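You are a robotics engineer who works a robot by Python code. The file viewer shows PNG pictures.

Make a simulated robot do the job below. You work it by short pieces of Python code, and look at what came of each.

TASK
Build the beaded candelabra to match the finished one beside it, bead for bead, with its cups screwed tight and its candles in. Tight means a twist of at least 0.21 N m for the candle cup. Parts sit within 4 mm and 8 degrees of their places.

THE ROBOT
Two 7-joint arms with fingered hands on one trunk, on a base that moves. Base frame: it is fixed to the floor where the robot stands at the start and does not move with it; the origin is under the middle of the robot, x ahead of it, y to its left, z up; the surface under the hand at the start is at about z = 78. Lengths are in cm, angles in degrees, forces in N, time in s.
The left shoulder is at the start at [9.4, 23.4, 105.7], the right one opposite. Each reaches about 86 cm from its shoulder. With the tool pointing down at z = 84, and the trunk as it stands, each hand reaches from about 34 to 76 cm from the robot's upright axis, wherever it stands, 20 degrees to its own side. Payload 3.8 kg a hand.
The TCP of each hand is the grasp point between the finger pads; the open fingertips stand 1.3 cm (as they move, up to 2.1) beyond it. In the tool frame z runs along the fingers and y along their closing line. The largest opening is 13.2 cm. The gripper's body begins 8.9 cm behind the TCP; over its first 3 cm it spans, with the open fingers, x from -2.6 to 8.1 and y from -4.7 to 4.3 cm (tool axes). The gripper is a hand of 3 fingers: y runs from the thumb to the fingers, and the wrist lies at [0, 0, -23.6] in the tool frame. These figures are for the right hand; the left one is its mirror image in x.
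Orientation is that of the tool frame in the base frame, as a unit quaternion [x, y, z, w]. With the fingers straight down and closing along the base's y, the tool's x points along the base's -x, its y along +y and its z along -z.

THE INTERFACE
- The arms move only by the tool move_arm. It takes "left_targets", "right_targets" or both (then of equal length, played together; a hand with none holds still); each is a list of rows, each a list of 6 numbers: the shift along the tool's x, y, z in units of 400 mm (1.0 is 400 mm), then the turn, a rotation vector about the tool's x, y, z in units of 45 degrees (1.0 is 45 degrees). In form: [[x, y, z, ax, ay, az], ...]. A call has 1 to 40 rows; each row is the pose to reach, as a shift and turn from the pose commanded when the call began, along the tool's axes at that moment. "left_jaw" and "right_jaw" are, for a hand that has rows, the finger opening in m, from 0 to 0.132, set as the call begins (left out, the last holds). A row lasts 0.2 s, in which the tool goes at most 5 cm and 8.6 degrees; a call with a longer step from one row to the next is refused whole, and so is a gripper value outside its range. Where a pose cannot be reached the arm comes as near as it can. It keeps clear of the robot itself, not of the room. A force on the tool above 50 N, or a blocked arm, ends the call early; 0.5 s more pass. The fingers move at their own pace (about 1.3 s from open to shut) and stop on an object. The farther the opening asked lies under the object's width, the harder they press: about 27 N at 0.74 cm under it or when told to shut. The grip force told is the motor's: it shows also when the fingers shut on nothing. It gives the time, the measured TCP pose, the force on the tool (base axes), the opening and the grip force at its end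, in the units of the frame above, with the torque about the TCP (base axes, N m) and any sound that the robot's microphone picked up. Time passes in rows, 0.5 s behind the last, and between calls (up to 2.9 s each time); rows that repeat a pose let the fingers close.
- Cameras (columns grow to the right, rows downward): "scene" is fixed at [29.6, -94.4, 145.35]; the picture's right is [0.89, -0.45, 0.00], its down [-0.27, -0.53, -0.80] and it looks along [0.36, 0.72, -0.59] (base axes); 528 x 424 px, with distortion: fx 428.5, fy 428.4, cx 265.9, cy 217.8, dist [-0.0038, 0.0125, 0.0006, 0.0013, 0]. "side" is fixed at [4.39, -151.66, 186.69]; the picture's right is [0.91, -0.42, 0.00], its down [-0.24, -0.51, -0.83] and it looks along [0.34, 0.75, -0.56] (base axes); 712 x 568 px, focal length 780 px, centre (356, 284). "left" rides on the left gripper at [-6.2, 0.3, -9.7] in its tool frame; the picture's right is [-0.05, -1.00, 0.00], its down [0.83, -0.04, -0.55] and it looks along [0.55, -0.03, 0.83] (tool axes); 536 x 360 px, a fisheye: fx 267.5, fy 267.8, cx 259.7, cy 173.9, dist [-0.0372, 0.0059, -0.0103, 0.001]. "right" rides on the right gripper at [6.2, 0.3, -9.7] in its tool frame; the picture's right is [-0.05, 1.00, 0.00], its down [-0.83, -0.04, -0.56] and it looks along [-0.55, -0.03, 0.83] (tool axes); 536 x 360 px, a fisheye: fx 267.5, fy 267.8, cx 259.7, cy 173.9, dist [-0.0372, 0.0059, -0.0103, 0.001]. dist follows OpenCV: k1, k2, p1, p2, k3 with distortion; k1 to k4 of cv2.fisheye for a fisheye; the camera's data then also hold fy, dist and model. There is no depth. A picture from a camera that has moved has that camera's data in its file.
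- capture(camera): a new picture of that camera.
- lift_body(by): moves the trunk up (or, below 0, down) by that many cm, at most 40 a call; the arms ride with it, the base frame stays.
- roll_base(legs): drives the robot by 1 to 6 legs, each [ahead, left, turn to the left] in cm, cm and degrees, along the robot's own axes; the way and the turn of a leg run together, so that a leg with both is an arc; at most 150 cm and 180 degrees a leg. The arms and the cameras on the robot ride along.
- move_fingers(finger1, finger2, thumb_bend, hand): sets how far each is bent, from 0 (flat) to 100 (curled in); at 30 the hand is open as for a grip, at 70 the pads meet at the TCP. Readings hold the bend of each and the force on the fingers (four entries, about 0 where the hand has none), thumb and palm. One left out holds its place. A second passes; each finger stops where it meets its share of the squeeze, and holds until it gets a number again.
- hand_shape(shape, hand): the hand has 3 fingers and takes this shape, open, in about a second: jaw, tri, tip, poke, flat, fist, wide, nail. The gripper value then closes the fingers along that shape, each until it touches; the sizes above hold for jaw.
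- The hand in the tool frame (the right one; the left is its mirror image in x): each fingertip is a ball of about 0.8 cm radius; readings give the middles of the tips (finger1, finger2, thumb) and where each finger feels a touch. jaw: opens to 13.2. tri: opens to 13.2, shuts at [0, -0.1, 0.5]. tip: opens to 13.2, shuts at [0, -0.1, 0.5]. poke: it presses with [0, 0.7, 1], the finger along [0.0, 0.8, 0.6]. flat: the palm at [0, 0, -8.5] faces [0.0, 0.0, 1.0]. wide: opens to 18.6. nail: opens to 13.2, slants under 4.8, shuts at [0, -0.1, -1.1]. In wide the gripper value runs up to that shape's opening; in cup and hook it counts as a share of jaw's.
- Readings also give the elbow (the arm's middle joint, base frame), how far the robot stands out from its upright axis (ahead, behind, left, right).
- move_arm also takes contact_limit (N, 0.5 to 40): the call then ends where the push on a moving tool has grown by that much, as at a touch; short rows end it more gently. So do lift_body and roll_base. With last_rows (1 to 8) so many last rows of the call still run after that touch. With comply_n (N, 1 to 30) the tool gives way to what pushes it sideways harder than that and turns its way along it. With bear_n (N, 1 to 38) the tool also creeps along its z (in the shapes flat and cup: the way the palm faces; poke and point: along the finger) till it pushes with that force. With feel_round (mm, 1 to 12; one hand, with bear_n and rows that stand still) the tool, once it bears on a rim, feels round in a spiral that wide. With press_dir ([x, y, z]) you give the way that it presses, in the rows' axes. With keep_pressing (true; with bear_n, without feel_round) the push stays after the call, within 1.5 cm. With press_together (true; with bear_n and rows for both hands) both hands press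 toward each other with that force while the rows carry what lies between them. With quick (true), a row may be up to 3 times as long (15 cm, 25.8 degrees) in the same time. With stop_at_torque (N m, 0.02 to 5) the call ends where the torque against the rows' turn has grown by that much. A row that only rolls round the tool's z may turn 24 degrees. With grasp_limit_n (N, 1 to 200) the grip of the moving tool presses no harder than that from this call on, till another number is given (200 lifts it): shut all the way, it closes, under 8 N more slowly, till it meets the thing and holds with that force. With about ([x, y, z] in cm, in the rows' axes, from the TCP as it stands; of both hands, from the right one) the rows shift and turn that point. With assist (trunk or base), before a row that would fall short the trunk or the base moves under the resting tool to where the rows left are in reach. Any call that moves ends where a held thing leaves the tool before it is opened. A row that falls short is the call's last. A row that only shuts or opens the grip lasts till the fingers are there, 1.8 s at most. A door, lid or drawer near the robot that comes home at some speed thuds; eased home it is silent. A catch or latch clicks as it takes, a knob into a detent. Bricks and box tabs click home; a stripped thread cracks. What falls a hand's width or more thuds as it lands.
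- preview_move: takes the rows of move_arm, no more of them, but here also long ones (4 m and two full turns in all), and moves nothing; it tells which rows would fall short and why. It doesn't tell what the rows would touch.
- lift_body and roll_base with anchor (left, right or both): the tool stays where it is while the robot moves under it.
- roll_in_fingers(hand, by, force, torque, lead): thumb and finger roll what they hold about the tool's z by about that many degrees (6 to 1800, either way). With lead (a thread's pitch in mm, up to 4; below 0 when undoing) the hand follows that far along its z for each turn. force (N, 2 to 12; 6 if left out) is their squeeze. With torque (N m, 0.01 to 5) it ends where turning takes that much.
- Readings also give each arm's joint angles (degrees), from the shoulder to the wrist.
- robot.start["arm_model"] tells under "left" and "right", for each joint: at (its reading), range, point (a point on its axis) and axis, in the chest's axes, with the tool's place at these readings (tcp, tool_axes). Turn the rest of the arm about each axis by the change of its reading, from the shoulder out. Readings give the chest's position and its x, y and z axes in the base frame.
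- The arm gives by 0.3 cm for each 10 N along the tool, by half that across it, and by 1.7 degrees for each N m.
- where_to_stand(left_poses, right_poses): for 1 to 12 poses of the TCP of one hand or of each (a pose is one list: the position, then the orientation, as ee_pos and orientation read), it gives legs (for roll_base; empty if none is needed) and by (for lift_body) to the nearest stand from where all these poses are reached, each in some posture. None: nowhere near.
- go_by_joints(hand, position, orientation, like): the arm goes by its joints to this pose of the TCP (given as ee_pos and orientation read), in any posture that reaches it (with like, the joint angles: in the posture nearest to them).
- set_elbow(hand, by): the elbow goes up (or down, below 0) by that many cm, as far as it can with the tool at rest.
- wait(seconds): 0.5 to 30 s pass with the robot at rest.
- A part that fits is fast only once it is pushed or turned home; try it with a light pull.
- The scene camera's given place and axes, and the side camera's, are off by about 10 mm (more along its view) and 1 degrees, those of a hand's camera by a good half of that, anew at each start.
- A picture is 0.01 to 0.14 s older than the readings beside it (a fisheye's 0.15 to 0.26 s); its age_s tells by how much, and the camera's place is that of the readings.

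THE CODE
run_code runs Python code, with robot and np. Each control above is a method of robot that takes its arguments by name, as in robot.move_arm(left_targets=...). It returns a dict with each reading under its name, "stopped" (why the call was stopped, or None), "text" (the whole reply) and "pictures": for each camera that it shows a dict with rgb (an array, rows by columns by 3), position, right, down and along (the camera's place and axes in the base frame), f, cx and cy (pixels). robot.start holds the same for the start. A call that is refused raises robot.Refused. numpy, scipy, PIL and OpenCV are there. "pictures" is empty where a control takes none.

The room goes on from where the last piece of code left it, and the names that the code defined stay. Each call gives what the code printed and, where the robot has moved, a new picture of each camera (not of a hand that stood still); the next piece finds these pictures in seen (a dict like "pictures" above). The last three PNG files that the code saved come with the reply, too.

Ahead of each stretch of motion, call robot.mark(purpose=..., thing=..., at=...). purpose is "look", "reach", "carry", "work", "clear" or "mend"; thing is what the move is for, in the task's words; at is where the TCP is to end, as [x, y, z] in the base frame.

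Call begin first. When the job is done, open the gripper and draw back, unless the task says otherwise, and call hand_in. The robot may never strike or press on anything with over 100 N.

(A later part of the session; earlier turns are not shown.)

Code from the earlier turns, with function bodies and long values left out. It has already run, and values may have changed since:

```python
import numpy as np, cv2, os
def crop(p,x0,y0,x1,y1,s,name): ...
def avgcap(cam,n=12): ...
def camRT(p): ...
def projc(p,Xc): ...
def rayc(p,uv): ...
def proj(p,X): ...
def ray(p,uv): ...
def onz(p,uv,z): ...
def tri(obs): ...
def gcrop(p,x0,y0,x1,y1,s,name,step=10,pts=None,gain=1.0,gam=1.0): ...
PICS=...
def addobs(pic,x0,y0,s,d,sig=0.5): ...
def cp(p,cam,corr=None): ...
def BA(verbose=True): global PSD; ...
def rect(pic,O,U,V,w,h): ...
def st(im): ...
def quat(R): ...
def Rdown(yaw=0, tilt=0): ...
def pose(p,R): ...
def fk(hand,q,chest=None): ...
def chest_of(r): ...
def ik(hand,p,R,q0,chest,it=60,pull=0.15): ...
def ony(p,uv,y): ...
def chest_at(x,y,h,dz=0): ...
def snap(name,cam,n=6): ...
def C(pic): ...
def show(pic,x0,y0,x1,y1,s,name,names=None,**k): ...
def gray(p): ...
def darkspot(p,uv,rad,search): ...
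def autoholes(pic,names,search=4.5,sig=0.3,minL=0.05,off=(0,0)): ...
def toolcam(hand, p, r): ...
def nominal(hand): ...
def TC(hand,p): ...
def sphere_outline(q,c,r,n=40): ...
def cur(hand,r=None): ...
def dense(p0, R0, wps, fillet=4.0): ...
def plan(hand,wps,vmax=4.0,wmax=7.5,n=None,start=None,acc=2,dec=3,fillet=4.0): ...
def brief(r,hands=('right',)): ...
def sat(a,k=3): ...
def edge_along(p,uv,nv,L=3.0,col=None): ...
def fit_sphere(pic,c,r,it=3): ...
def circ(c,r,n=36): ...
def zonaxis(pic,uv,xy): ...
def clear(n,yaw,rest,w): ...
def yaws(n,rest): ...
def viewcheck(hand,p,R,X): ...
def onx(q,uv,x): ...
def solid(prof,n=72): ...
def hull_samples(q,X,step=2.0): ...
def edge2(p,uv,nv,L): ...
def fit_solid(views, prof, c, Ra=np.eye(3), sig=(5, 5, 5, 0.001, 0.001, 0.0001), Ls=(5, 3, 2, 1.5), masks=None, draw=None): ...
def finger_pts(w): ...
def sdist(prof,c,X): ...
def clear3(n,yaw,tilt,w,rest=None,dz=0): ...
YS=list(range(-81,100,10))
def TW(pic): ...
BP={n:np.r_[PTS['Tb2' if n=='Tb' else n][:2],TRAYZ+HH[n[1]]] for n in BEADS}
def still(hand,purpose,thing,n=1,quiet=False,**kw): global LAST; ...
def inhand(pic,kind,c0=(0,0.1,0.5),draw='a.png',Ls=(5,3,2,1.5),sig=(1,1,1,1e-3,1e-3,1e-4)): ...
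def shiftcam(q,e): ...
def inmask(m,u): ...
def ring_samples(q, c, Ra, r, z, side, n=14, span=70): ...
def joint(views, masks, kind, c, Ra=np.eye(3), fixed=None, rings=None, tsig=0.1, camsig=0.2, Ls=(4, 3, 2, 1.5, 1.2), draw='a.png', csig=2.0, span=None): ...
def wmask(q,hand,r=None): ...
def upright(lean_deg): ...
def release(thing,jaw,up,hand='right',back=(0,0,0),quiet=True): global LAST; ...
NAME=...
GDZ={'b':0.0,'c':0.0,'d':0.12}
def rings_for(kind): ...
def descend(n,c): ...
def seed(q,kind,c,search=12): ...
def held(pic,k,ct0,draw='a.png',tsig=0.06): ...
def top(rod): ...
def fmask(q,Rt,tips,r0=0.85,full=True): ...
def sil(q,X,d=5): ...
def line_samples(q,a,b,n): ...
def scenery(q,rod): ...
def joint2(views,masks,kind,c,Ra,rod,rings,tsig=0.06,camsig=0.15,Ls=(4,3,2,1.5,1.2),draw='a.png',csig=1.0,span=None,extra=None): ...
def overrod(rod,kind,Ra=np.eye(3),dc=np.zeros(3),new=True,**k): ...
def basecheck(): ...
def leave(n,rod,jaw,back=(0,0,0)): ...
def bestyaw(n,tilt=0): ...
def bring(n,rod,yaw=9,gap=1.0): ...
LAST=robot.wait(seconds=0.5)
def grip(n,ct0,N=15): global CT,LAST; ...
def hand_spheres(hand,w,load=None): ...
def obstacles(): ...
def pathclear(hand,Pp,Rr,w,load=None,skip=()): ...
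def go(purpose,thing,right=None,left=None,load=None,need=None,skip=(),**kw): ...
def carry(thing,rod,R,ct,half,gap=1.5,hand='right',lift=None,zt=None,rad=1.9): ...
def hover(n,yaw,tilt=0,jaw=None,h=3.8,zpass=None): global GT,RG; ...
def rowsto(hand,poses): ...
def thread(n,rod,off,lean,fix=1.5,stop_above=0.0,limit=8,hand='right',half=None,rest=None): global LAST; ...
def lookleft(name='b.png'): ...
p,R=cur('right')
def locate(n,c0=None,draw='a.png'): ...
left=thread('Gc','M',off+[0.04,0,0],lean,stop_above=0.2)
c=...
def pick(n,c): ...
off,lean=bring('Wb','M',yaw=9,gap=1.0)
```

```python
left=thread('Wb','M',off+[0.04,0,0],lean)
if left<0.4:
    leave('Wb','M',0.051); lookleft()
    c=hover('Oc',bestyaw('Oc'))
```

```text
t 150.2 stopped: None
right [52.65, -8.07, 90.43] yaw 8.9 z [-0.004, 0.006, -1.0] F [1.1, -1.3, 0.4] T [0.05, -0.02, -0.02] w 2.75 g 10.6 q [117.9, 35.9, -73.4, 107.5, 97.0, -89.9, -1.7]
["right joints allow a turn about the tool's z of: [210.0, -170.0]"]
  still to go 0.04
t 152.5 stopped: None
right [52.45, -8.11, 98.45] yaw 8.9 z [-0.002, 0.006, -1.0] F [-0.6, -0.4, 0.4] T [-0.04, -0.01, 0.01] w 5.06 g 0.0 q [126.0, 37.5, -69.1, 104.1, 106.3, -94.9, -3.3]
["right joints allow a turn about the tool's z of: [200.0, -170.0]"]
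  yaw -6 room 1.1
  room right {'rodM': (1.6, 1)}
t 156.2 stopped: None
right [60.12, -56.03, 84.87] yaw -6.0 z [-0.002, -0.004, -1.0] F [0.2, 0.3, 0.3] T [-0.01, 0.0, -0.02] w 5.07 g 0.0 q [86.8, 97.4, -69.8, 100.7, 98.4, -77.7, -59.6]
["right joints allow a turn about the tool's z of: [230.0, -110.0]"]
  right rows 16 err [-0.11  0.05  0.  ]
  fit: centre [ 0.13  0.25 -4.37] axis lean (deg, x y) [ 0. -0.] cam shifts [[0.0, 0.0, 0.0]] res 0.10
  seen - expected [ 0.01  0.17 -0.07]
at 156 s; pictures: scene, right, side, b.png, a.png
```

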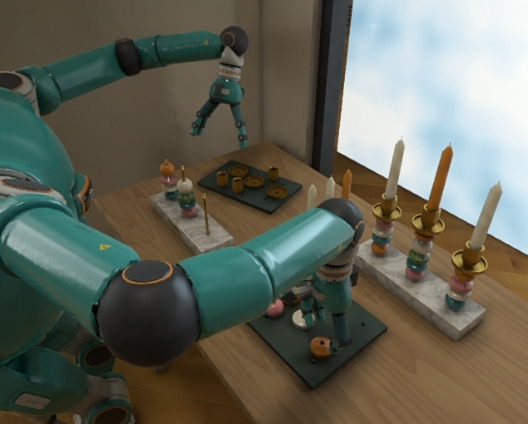

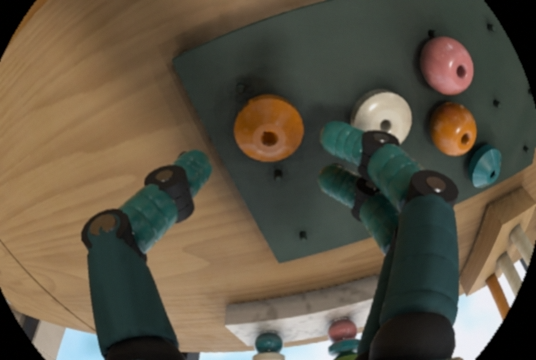

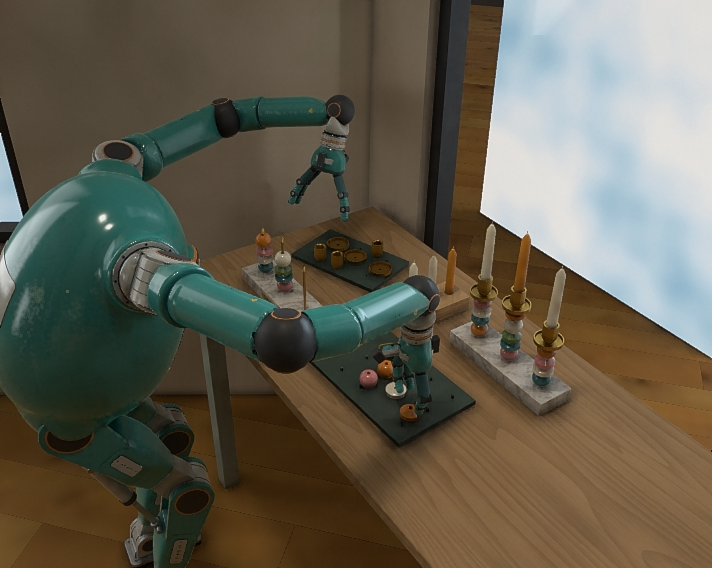

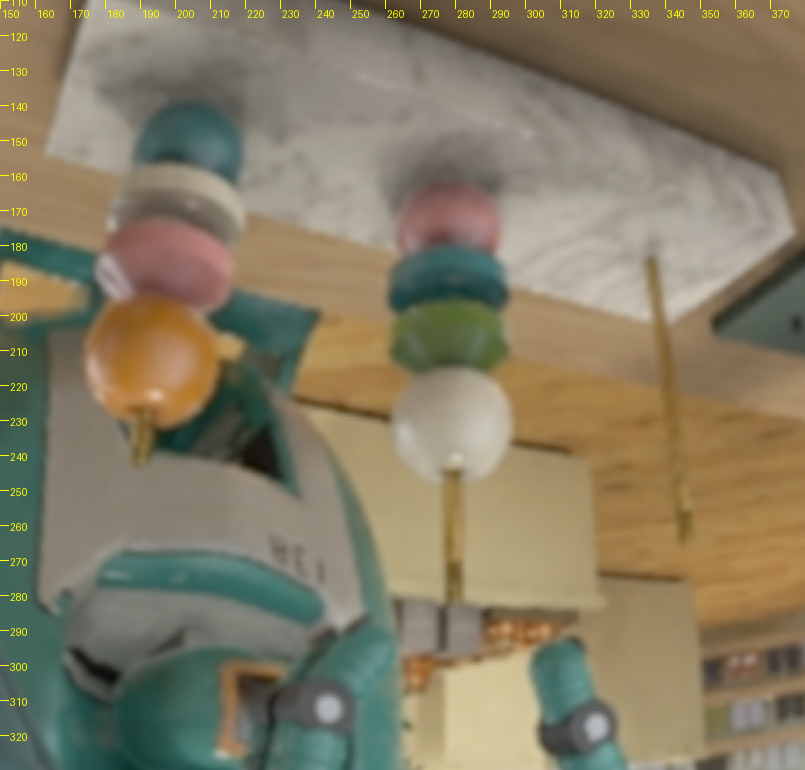

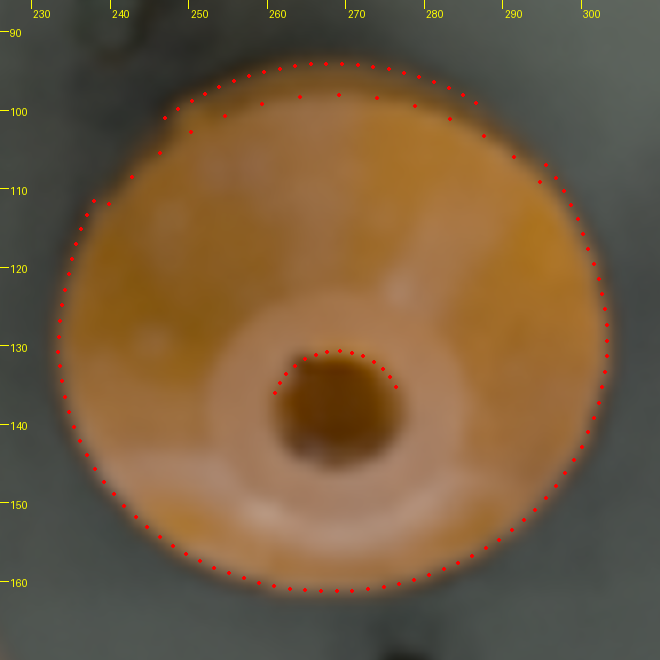

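```python
pick('Oc',c)
off,lean=bring('Oc','M',yaw=9,gap=1.0)
```

```text
t 157.4 stopped: None
right [60.45, -55.94, 81.02] yaw -6.0 z [0.0, 0.004, -1.0] F [0.3, -0.2, 0.6] T [-0.01, 0.02, 0.02] w 5.07 g 0.0 q [83.0, 95.1, -71.0, 99.8, 96.4, -72.6, -59.3]
["right joints allow a turn about the tool's z of: [230.0, -110.0]"]
  right rows 4 err [ 0.21 -0.03  0.02]
  fit: centre [-0.03  0.03 -0.6 ] axis lean (deg, x y) [-0.  0.] cam shifts [[0.0, 0.0, 0.0]] res 0.19
  before closing, tool frame [0.03 0.02 0.6 ]
t 158.9 stopped: None
right [60.45, -55.95, 81.03] yaw -6.0 z [0.0, 0.004, -1.0] F [0.7, 0.6, 0.0] T [0.01, 0.01, -0.02] w 3.05 g 11.0 q [83.0, 95.2, -71.0, 99.8, 96.4, -72.6, -59.3]
["right joints allow a turn about the tool's z of: [230.0, -110.0]"]
  tips [[1.25, 2.51, 0.67], [-1.18, 2.28, 0.46], [0.1, -2.46, 0.44]] ff [6.0, 3.7, 0.0, 0.1, 9.8, 0.1]
  fit: centre [-0.02  0.09 -0.41] axis lean (deg, x y) [-0.03  1.26] cam shifts [[0.0, 0.0, -0.0]] res 0.11
  held, tool frame [0.03 0.08 0.41]
  room right {'rodM': (1.0, 17)}
t 162.9 stopped: None
right [52.3, -7.92, 98.53] yaw 8.6 z [0.004, -0.002, -1.0] F [0.9, 0.7, -1.7] T [0.02, -0.01, 0.01] w 3.05 g 14.8 q [124.5, 36.6, -67.7, 104.2, 105.0, -96.4, -2.3]
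["right joints allow a turn about the tool's z of: [200.0, -170.0]"]
  right rows 18 err [ 0.08  0.22 -0.16]
  fit: from rod tip [0.11 0.1  2.18] lean [-1.01  0.73] cams [[-0.09, -0.25, -0.0], [-0.1, 0.08, 0.06]] res 0.15
at 163 s; pictures: scene, right, side, c.png, a.png
```

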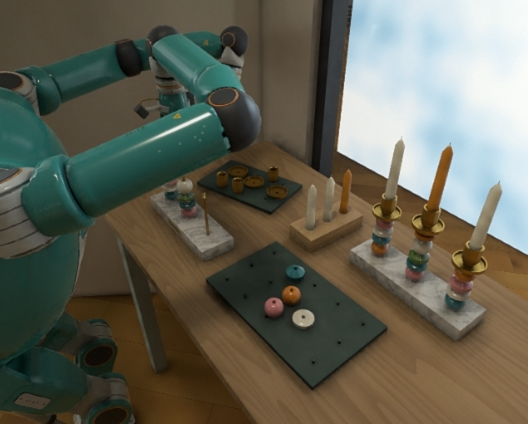

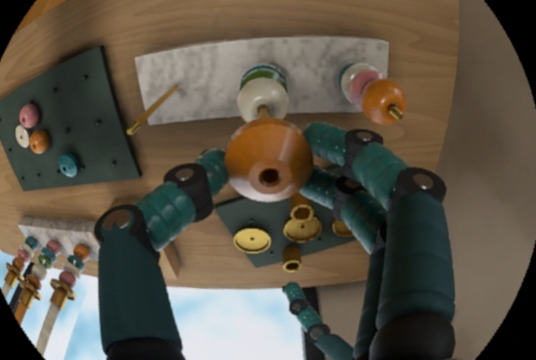

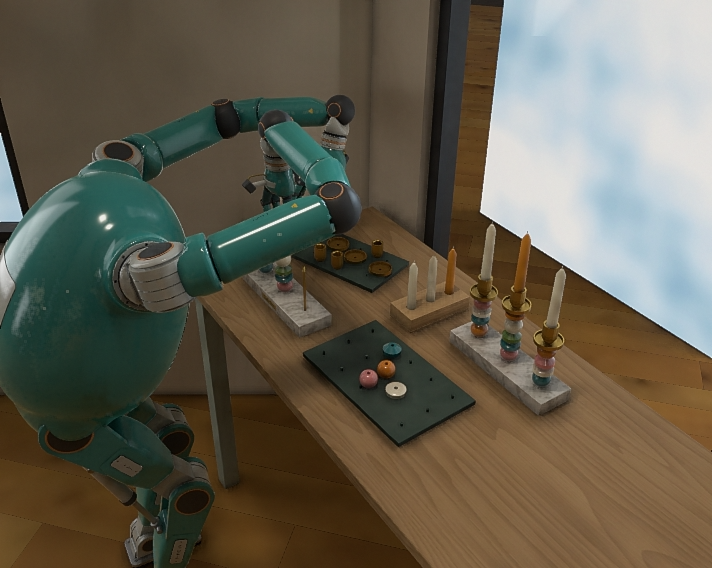

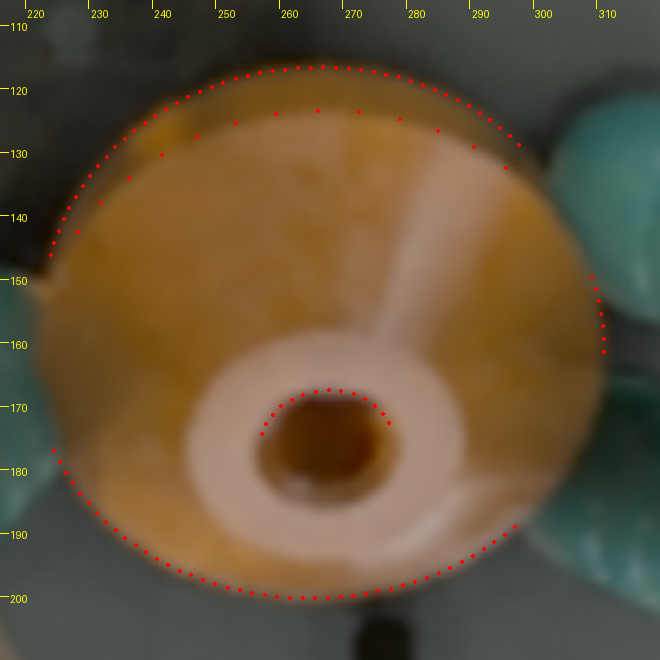

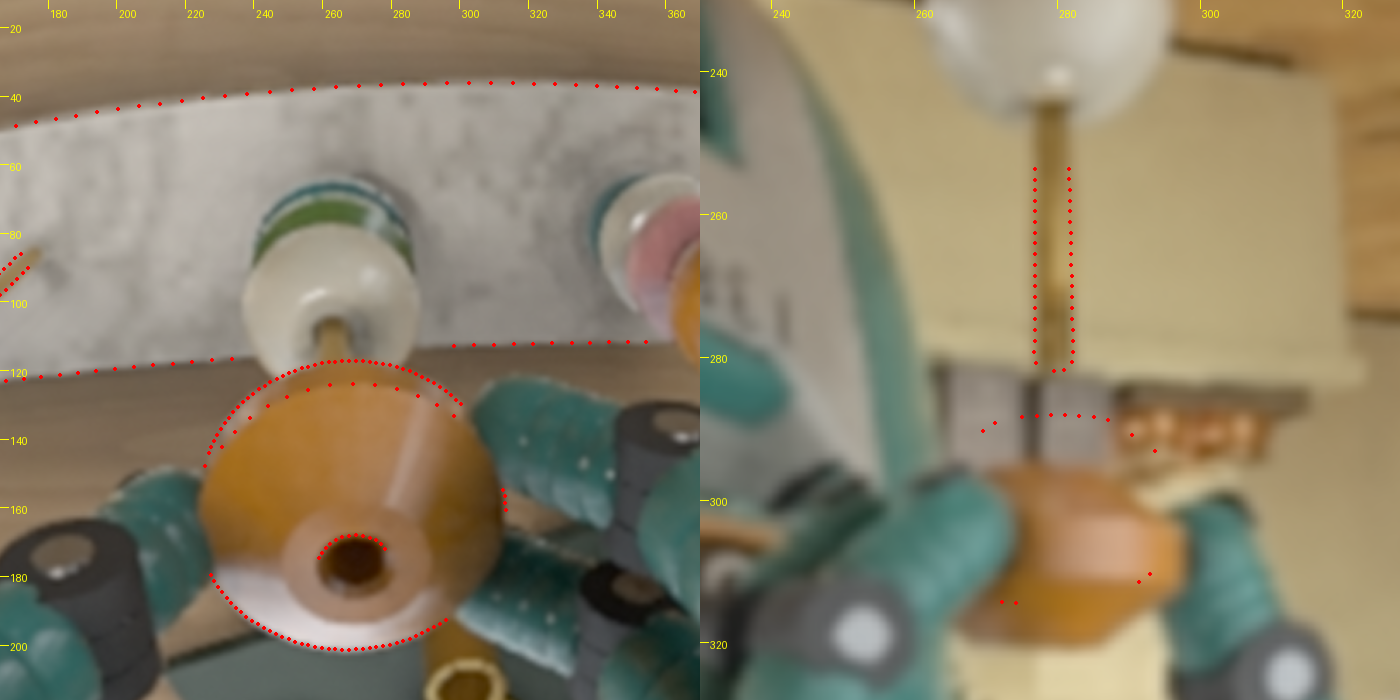

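```python
old=PICS['hl'][1]; oldr=PICS['hr'][1]; print(old['age_s'],oldr['age_s'],old['position'],oldr['position'])
off,lean=overrod('M','c',dc=np.array([0,0,0.4]))
new=PICS['hl'][1]; newr=PICS['hr'][1]; print(new['age_s'],newr['age_s'],new['position'],newr['position'],np.abs(new['f32']-old['f32']).max(),np.abs(newr['f32']-oldr['f32']).max())
print(fk('right',LAST['right_joint angles'],chest_of(LAST))[0],LAST['chest position'])
```

```text
0.215 0.203 [ 73.79   8.24 101.59] [ 46.04  -8.67 108.34]
  fit: from rod tip [-0.06  0.21  2.79] lean [-0.7   0.76] cams [[-0.23, -0.15, 0.17], [-0.12, 0.06, -0.02]] res 0.15
0.215 0.203 [ 73.79   8.24 101.59] [ 46.04  -8.67 108.34] 5.333333333333343 6.0
[52.27 -8.12 98.42] [16.85, -11.89, 109.0]
at 163 s; pictures: a.png
```

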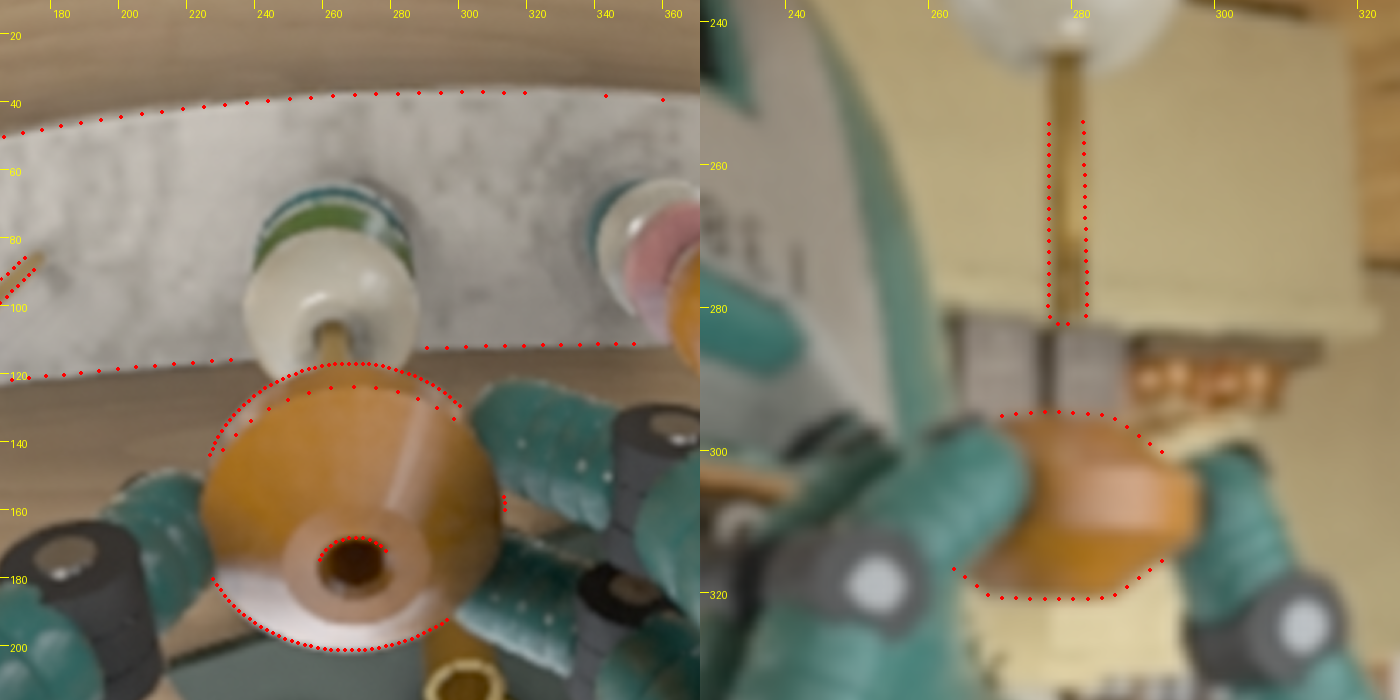

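```python
LAST=robot.wait(seconds=0.5); brief(LAST)
off,lean=overrod('M','c')
```

```text
t 163.4 stopped: None
right [52.3, -7.93, 98.56] yaw 8.6 z [0.004, 0.0, -1.0] F [-0.2, 0.4, -0.8] T [0.02, 0.02, 0.02] w 3.05 g 14.8 q [124.5, 36.6, -67.7, 104.2, 105.0, -96.4, -2.3]
  fit: from rod tip [0.03 0.24 2.36] lean [-0.78  0.55] cams [[-0.15, -0.14, 0.13], [-0.12, 0.02, -0.01]] res 0.16
at 163 s; pictures: scene, side, a.png
```

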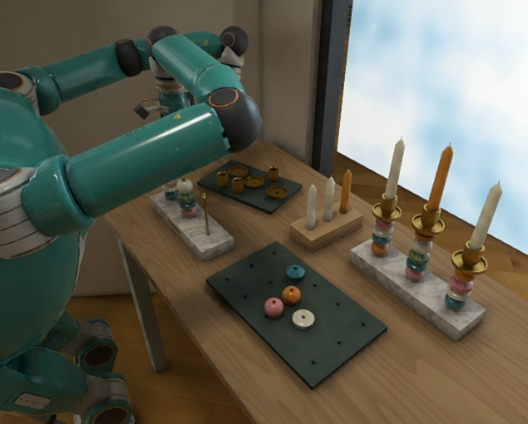

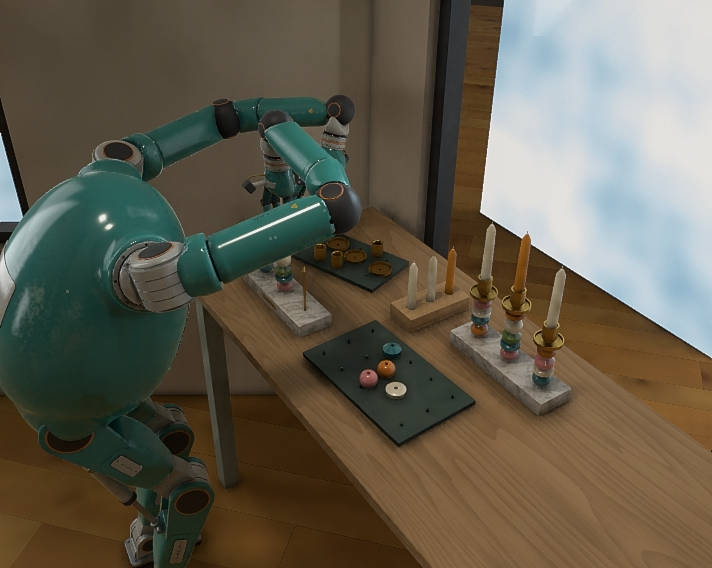

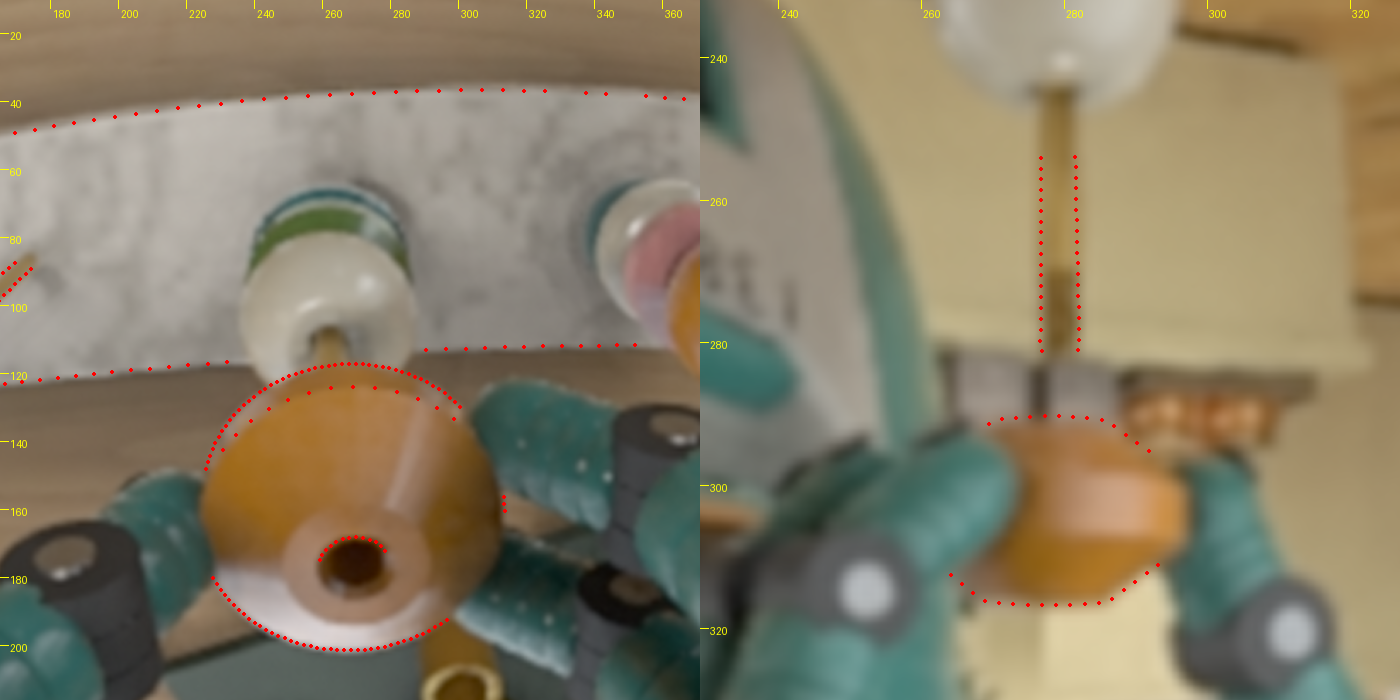

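```python
_go2=go
def go(purpose,thing,hold=1,**kw): return _go2(purpose,thing,hold=hold,**kw)
left=thread('Oc','M',off,lean)
if left<0.4:
    leave('Oc','M',0.048); lookleft()
    print([clear3('Ob1',y,-25,4.8) for y in YS])
```

```text
t 166.7 stopped: None
right [52.28, -8.26, 93.5] yaw 8.6 z [0.004, 0.0, -1.0] F [2.7, 3.0, 1.3] T [0.01, 0.01, 0.01] w 3.1 g 15.4 q [120.6, 36.7, -71.5, 107.4, 100.2, -92.1, -1.3]
["right joints allow a turn about the tool's z of: [200.0, -170.0]"]
  still to go -0.15
t 168.8 stopped: None
right [52.2, -8.45, 98.48] yaw 8.6 z [0.004, 0.0, -1.0] F [0.3, 0.0, -0.5] T [-0.02, 0.04, -0.02] w 4.72 g 0.0 q [124.5, 37.4, -67.7, 105.1, 105.1, -96.3, -2.1]
["right joints allow a turn about the tool's z of: [200.0, -170.0]"]
[-1.4, -1.6, -1.4, -0.9, -0.3, 0.3, -0.0, -0.2, -0.2, 0.0, 0.3, 0.7, 0.3, -0.4, -1.0, -1.5, -1.9, -1.8, -1.3]
at 169 s; pictures: scene, right, side, b.png
```

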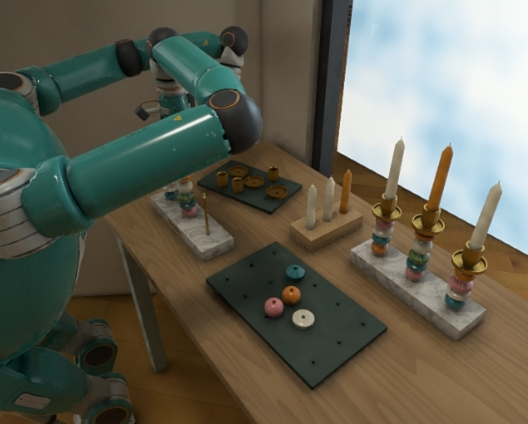

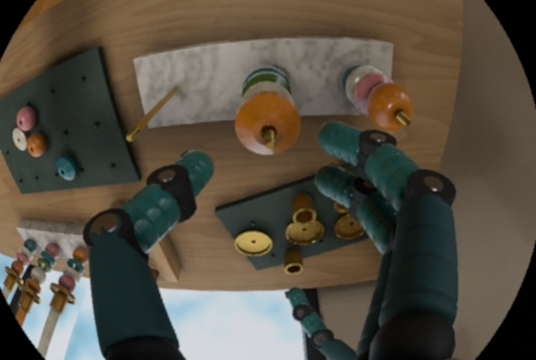

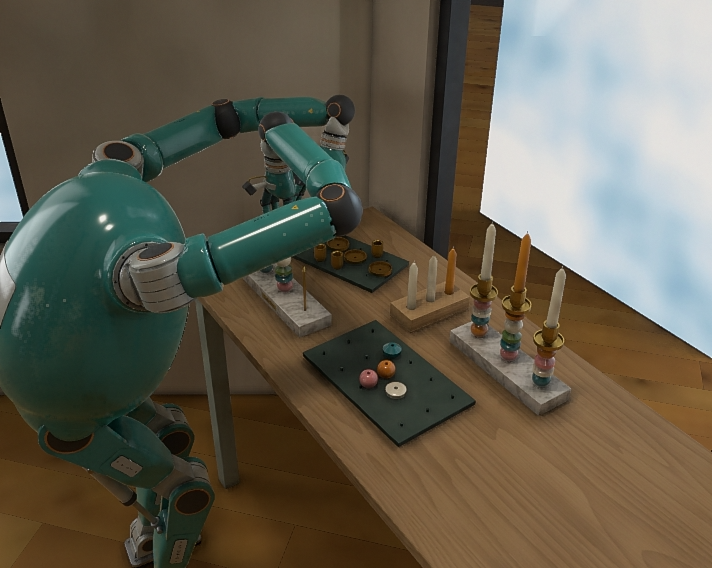

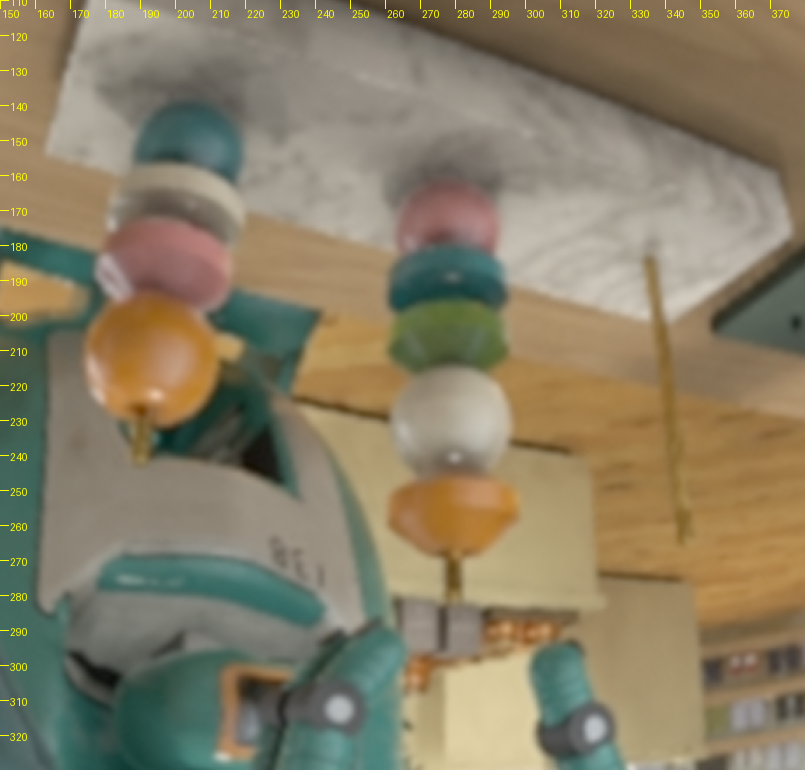

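```python
print([(y,clear3('Ob1',y,-25,4.8)) for y in range(21,40,3)])
c=hover('Ob1',28,-25,h=4.0)
```

```text
[(21, 0.4), (24, 0.5), (27, 0.6), (30, 0.8), (33, 0.6), (36, 0.4), (39, 0.3)]
  room right {'rodM': (1.6, 1), 'stackM': (2.4, 0)}
t 171.8 stopped: None
right [61.59, -42.93, 85.47] yaw 28.1 z [0.369, 0.197, -0.908] F [-0.7, -0.1, 0.4] T [0.0, -0.01, 0.02] w 4.72 g 0.1 q [79.1, 100.4, -63.6, 124.6, 83.6, -50.8, -68.0]
["right joints allow a turn about the tool's z of: [240.0, -100.0]"]
  right rows 13 err [0.14 0.23 0.05]
  fit: centre [-0.13  0.09 -4.65] axis lean (deg, x y) [-0. -0.] cam shifts [[-0.0, -0.0, 0.0]] res 0.40
  seen - expected [-0.12  0.1  -0.15]
at 172 s; pictures: scene, right, side, a.png
```

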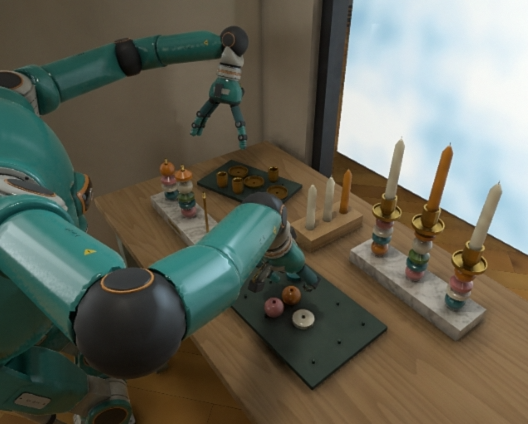

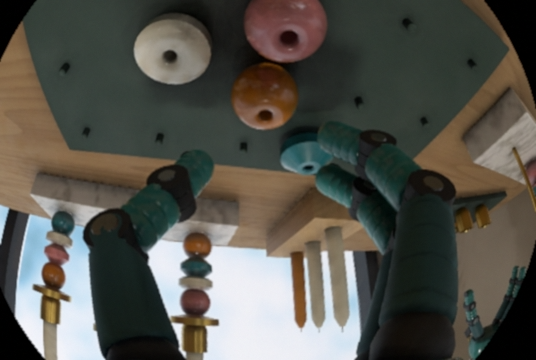

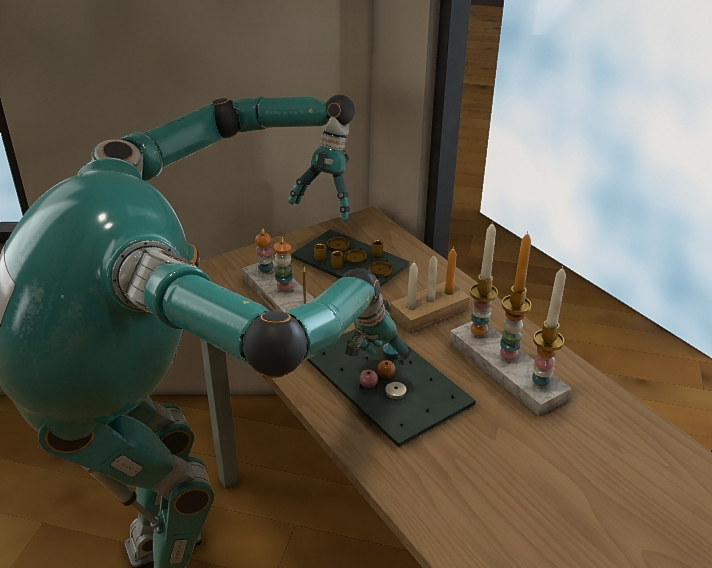

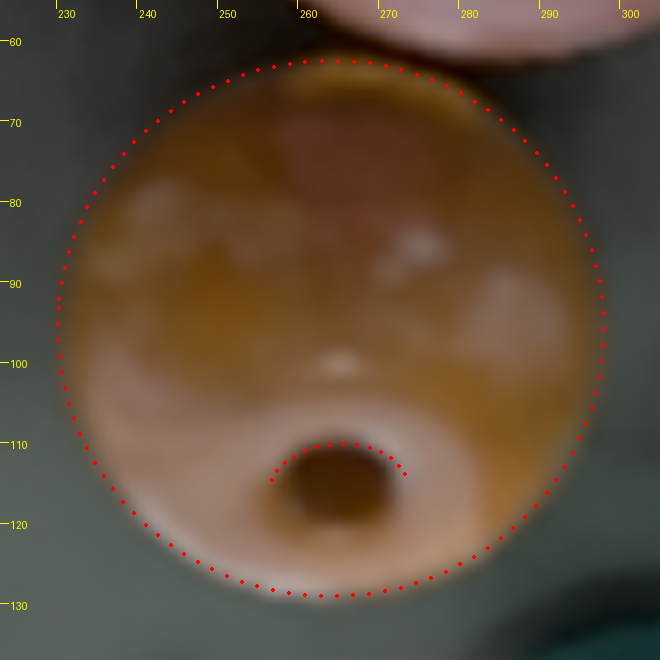

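```python
c[2]+=0.08
pick('Ob1',c)
off,lean=bring('Ob1','R',yaw=29,gap=1.2)
```

```text
t 173.3 stopped: None
right [61.49, -43.19, 81.53] yaw 28.1 z [0.376, 0.201, -0.905] F [-0.5, -0.9, 1.4] T [0.01, 0.04, 0.01] w 4.78 g 0.0 q [83.0, 99.9, -73.5, 124.6, 78.1, -44.8, -65.7]
["right joints allow a turn about the tool's z of: [240.0, -100.0]"]
  right rows 5 err [ 0.16 -0.13  0.18]
  fit: centre [ 0.16  0.28 -0.25] axis lean (deg, x y) [-0. -0.] cam shifts [[-0.0, -0.0, -0.0]] res 0.26
  before closing, tool frame [-0.14  0.17  0.35]
t 174.7 stopped: None
right [61.47, -43.22, 81.49] yaw 28.1 z [0.376, 0.201, -0.905] F [-0.1, 0.1, 0.2] T [0.02, 0.03, -0.02] w 2.95 g 10.2 q [82.9, 99.9, -73.5, 124.6, 78.0, -44.8, -65.6]
["right joints allow a turn about the tool's z of: [240.0, -100.0]"]
  tips [[1.29, 2.43, 0.45], [-1.22, 2.43, 0.45], [-0.04, -2.23, 0.44]] ff [5.3, 4.8, 0.0, 0.0, 9.7, 0.0]
  fit: centre [ 0.16  0.35 -0.26] axis lean (deg, x y) [-2.38  0.11] cam shifts [[0.0, 0.0, 0.0]] res 0.21
  held, tool frame [-0.16  0.23  0.36]
  room right {'rodR': (1.2, 12)}
t 177.7 stopped: None
right [53.53, -17.7, 96.35] yaw 29.0 z [0.368, 0.206, -0.907] F [-0.1, -0.4, -0.4] T [0.02, -0.02, -0.02] w 2.98 g 10.5 q [113.4, 62.1, -62.3, 138.1, 82.9, -85.7, -16.1]
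["right joints allow a turn about the tool's z of: [190.0, -150.0]"]
  right rows 13 err [ 0.03  0.14 -0.2 ]
  fit: from rod tip [-0.01  0.08  2.98] lean [-2.92 -3.55] cams [[-0.19, -0.15, 0.26], [-0.13, 0.02, 0.03]] res 0.19
at 178 s; pictures: scene, right, side, c.png, a.png
```

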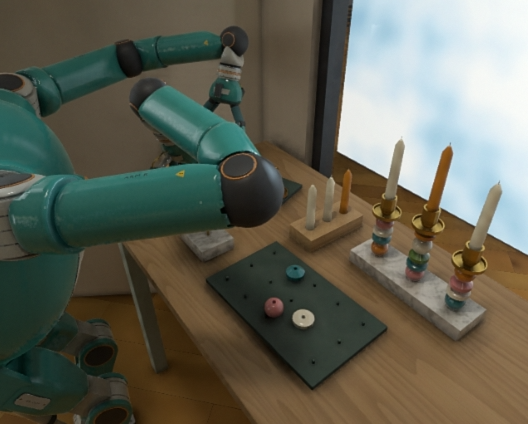

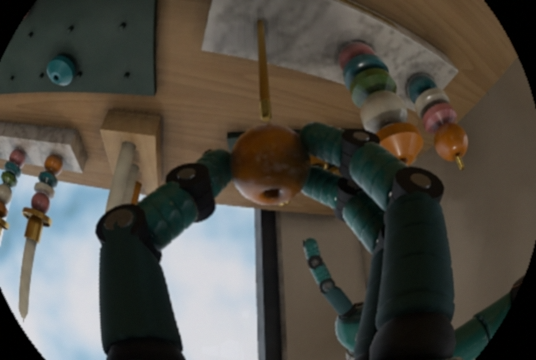

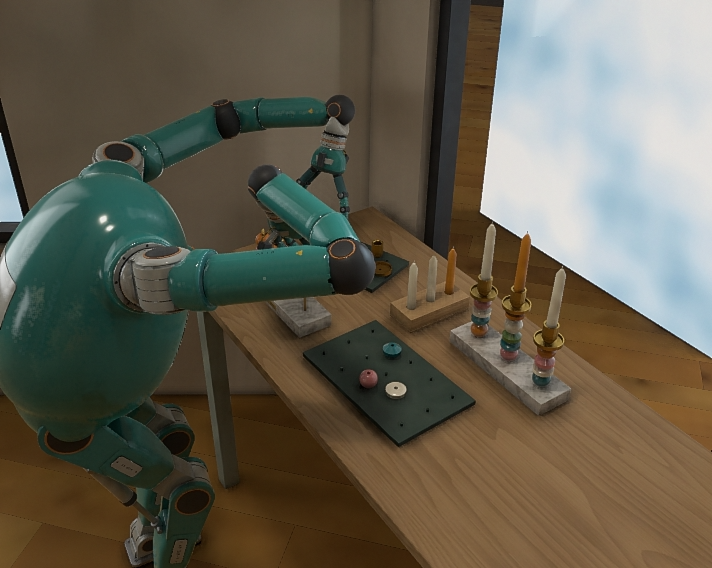

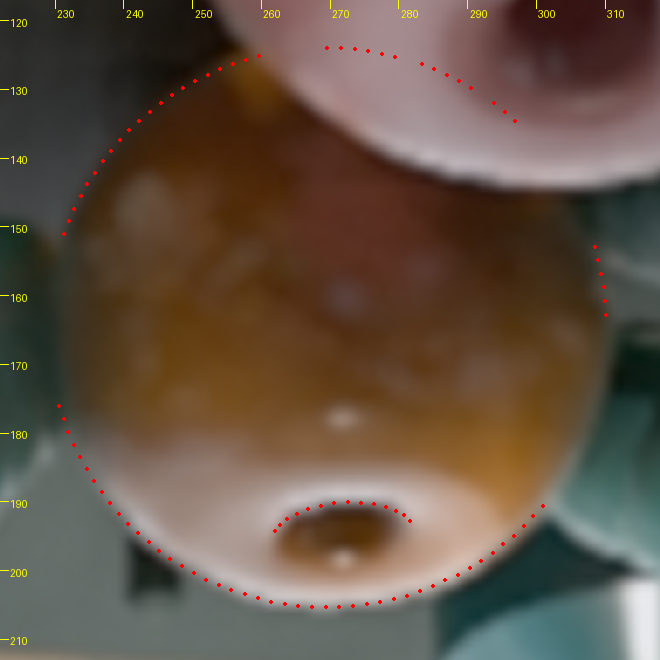

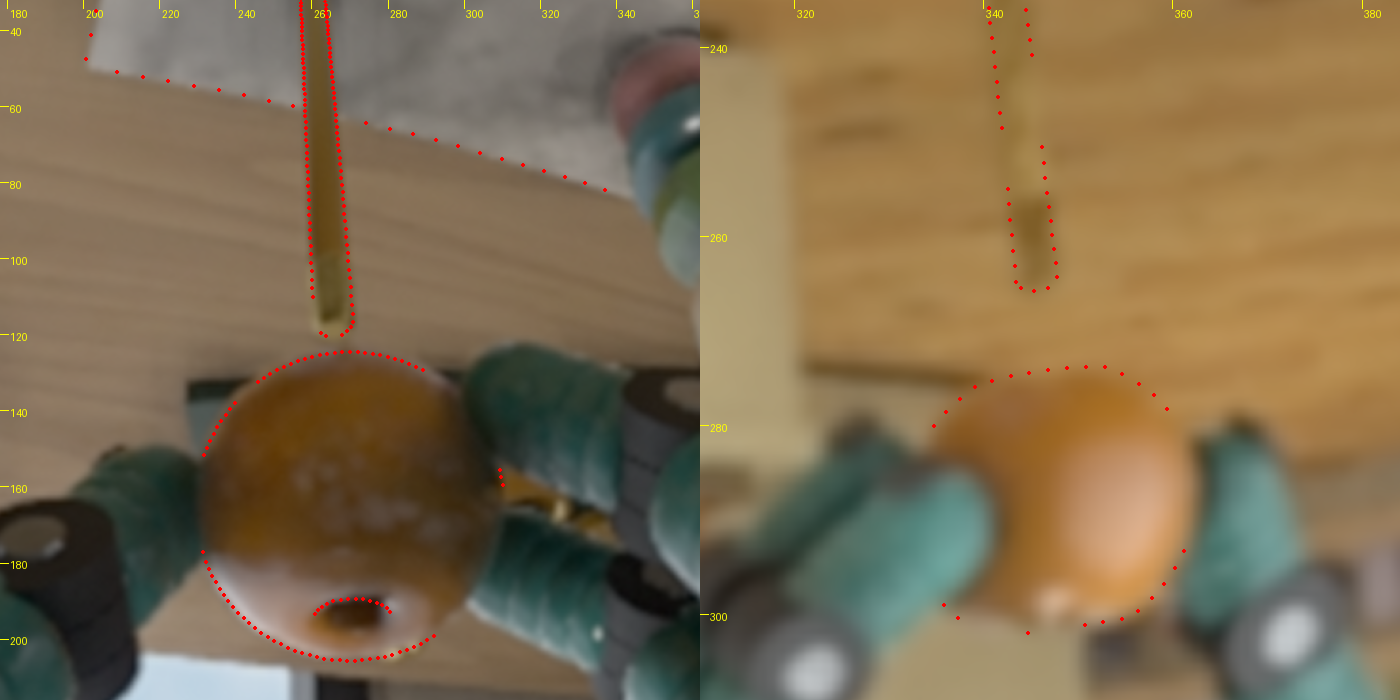

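```python
left=thread('Ob1','R',off,lean*0.8,fix=1.0)
lookleft()
```

```text
t 184.6 stopped: stopped in row 30 (right hand): the force on the tool changed by as much as was asked; the commanded pose now lies on the row's line, as far along as the tool got
right [53.43, -17.75, 83.42] yaw 29.0 z [0.336, 0.161, -0.928] F [-0.6, -0.8, 1.7] T [0.01, 0.04, 0.0] w 2.93 g 15.2 q [100.2, 56.0, -75.7, 137.3, 61.2, -82.2, -13.8]
["right joints allow a turn about the tool's z of: [210.0, -210.0]", "stopped in row 30 (right hand): the force on the tool changed by as much as was asked; the commanded pose now lies on the row's line, as far along as the tool got"]
  still to go 0.41
at 185 s; pictures: scene, right, side, b.png
```

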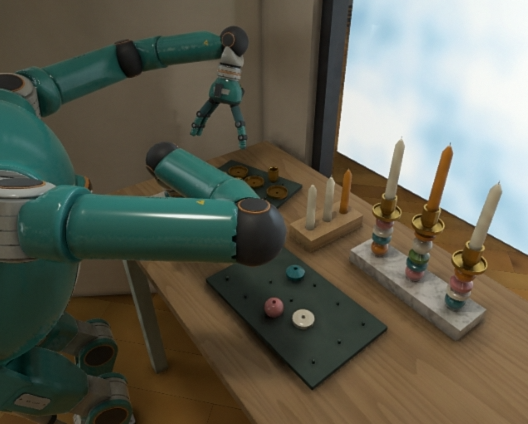

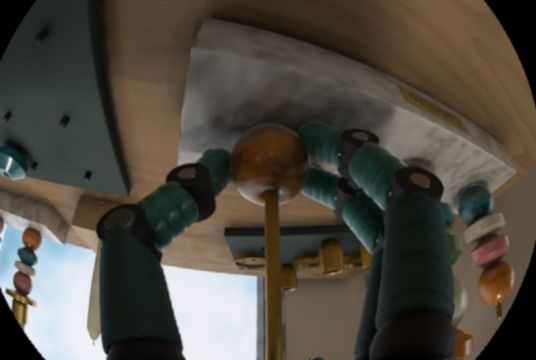

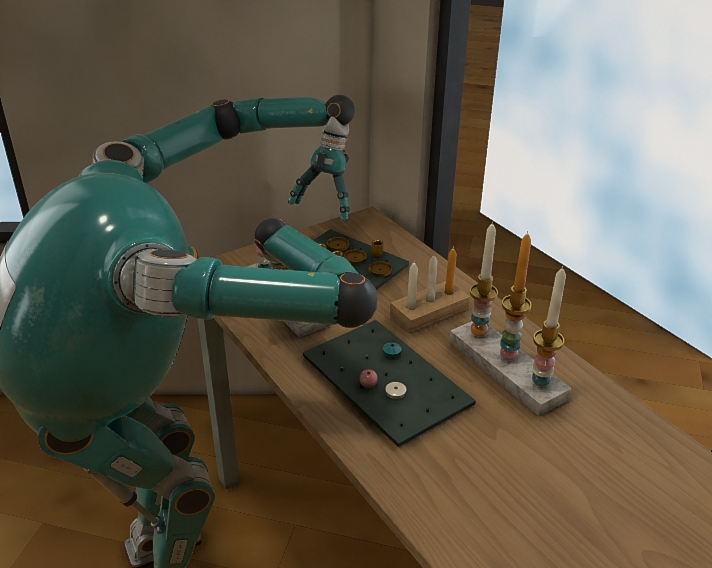

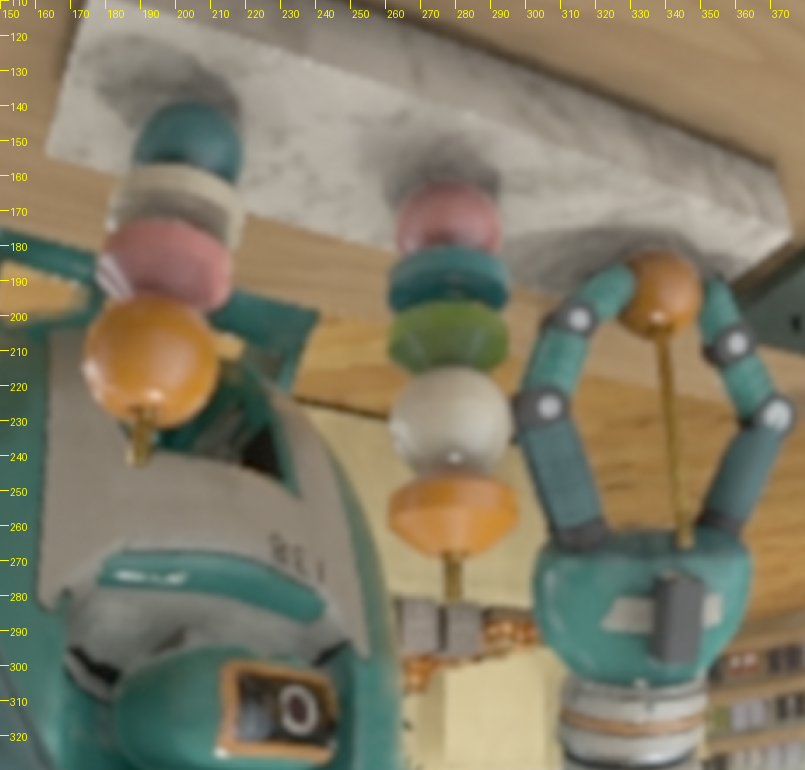

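```python
leave('Ob1','R',0.051,back=(-0.8,-0.45,0))
print(clear3('Tc',35,0,5.1))
c=hover('Tc',35)
```

```text
t 187.2 stopped: None
right [52.52, -18.09, 96.01] yaw 29.0 z [0.336, 0.159, -0.928] F [0.2, -0.1, 0.7] T [0.03, 0.05, -0.02] w 5.16 g 0.0 q [113.8, 60.6, -62.3, 137.7, 85.5, -88.6, -16.0]
["right joints allow a turn about the tool's z of: [190.0, -150.0]"]
7.5
  room right {'rodR': (2.1, 1)}
t 189.5 stopped: None
right [65.83, -38.11, 84.56] yaw 34.8 z [-0.004, 0.001, -1.0] F [0.0, -0.2, -0.6] T [-0.01, -0.02, 0.01] w 5.16 g 0.0 q [97.8, 73.0, -69.3, 99.5, 92.1, -86.4, -76.2]
["right joints allow a turn about the tool's z of: [240.0, -90.0]"]
  right rows 10 err [ 0.06 -0.57 -0.31]
  fit: centre [-0.08  0.79 -4.1 ] axis lean (deg, x y) [0. 0.] cam shifts [[-0.0, 0.0, 0.0]] res 0.19
  seen - expected [ 0.05  0.12 -0.11]
at 190 s; pictures: scene, right, side, a.png
```

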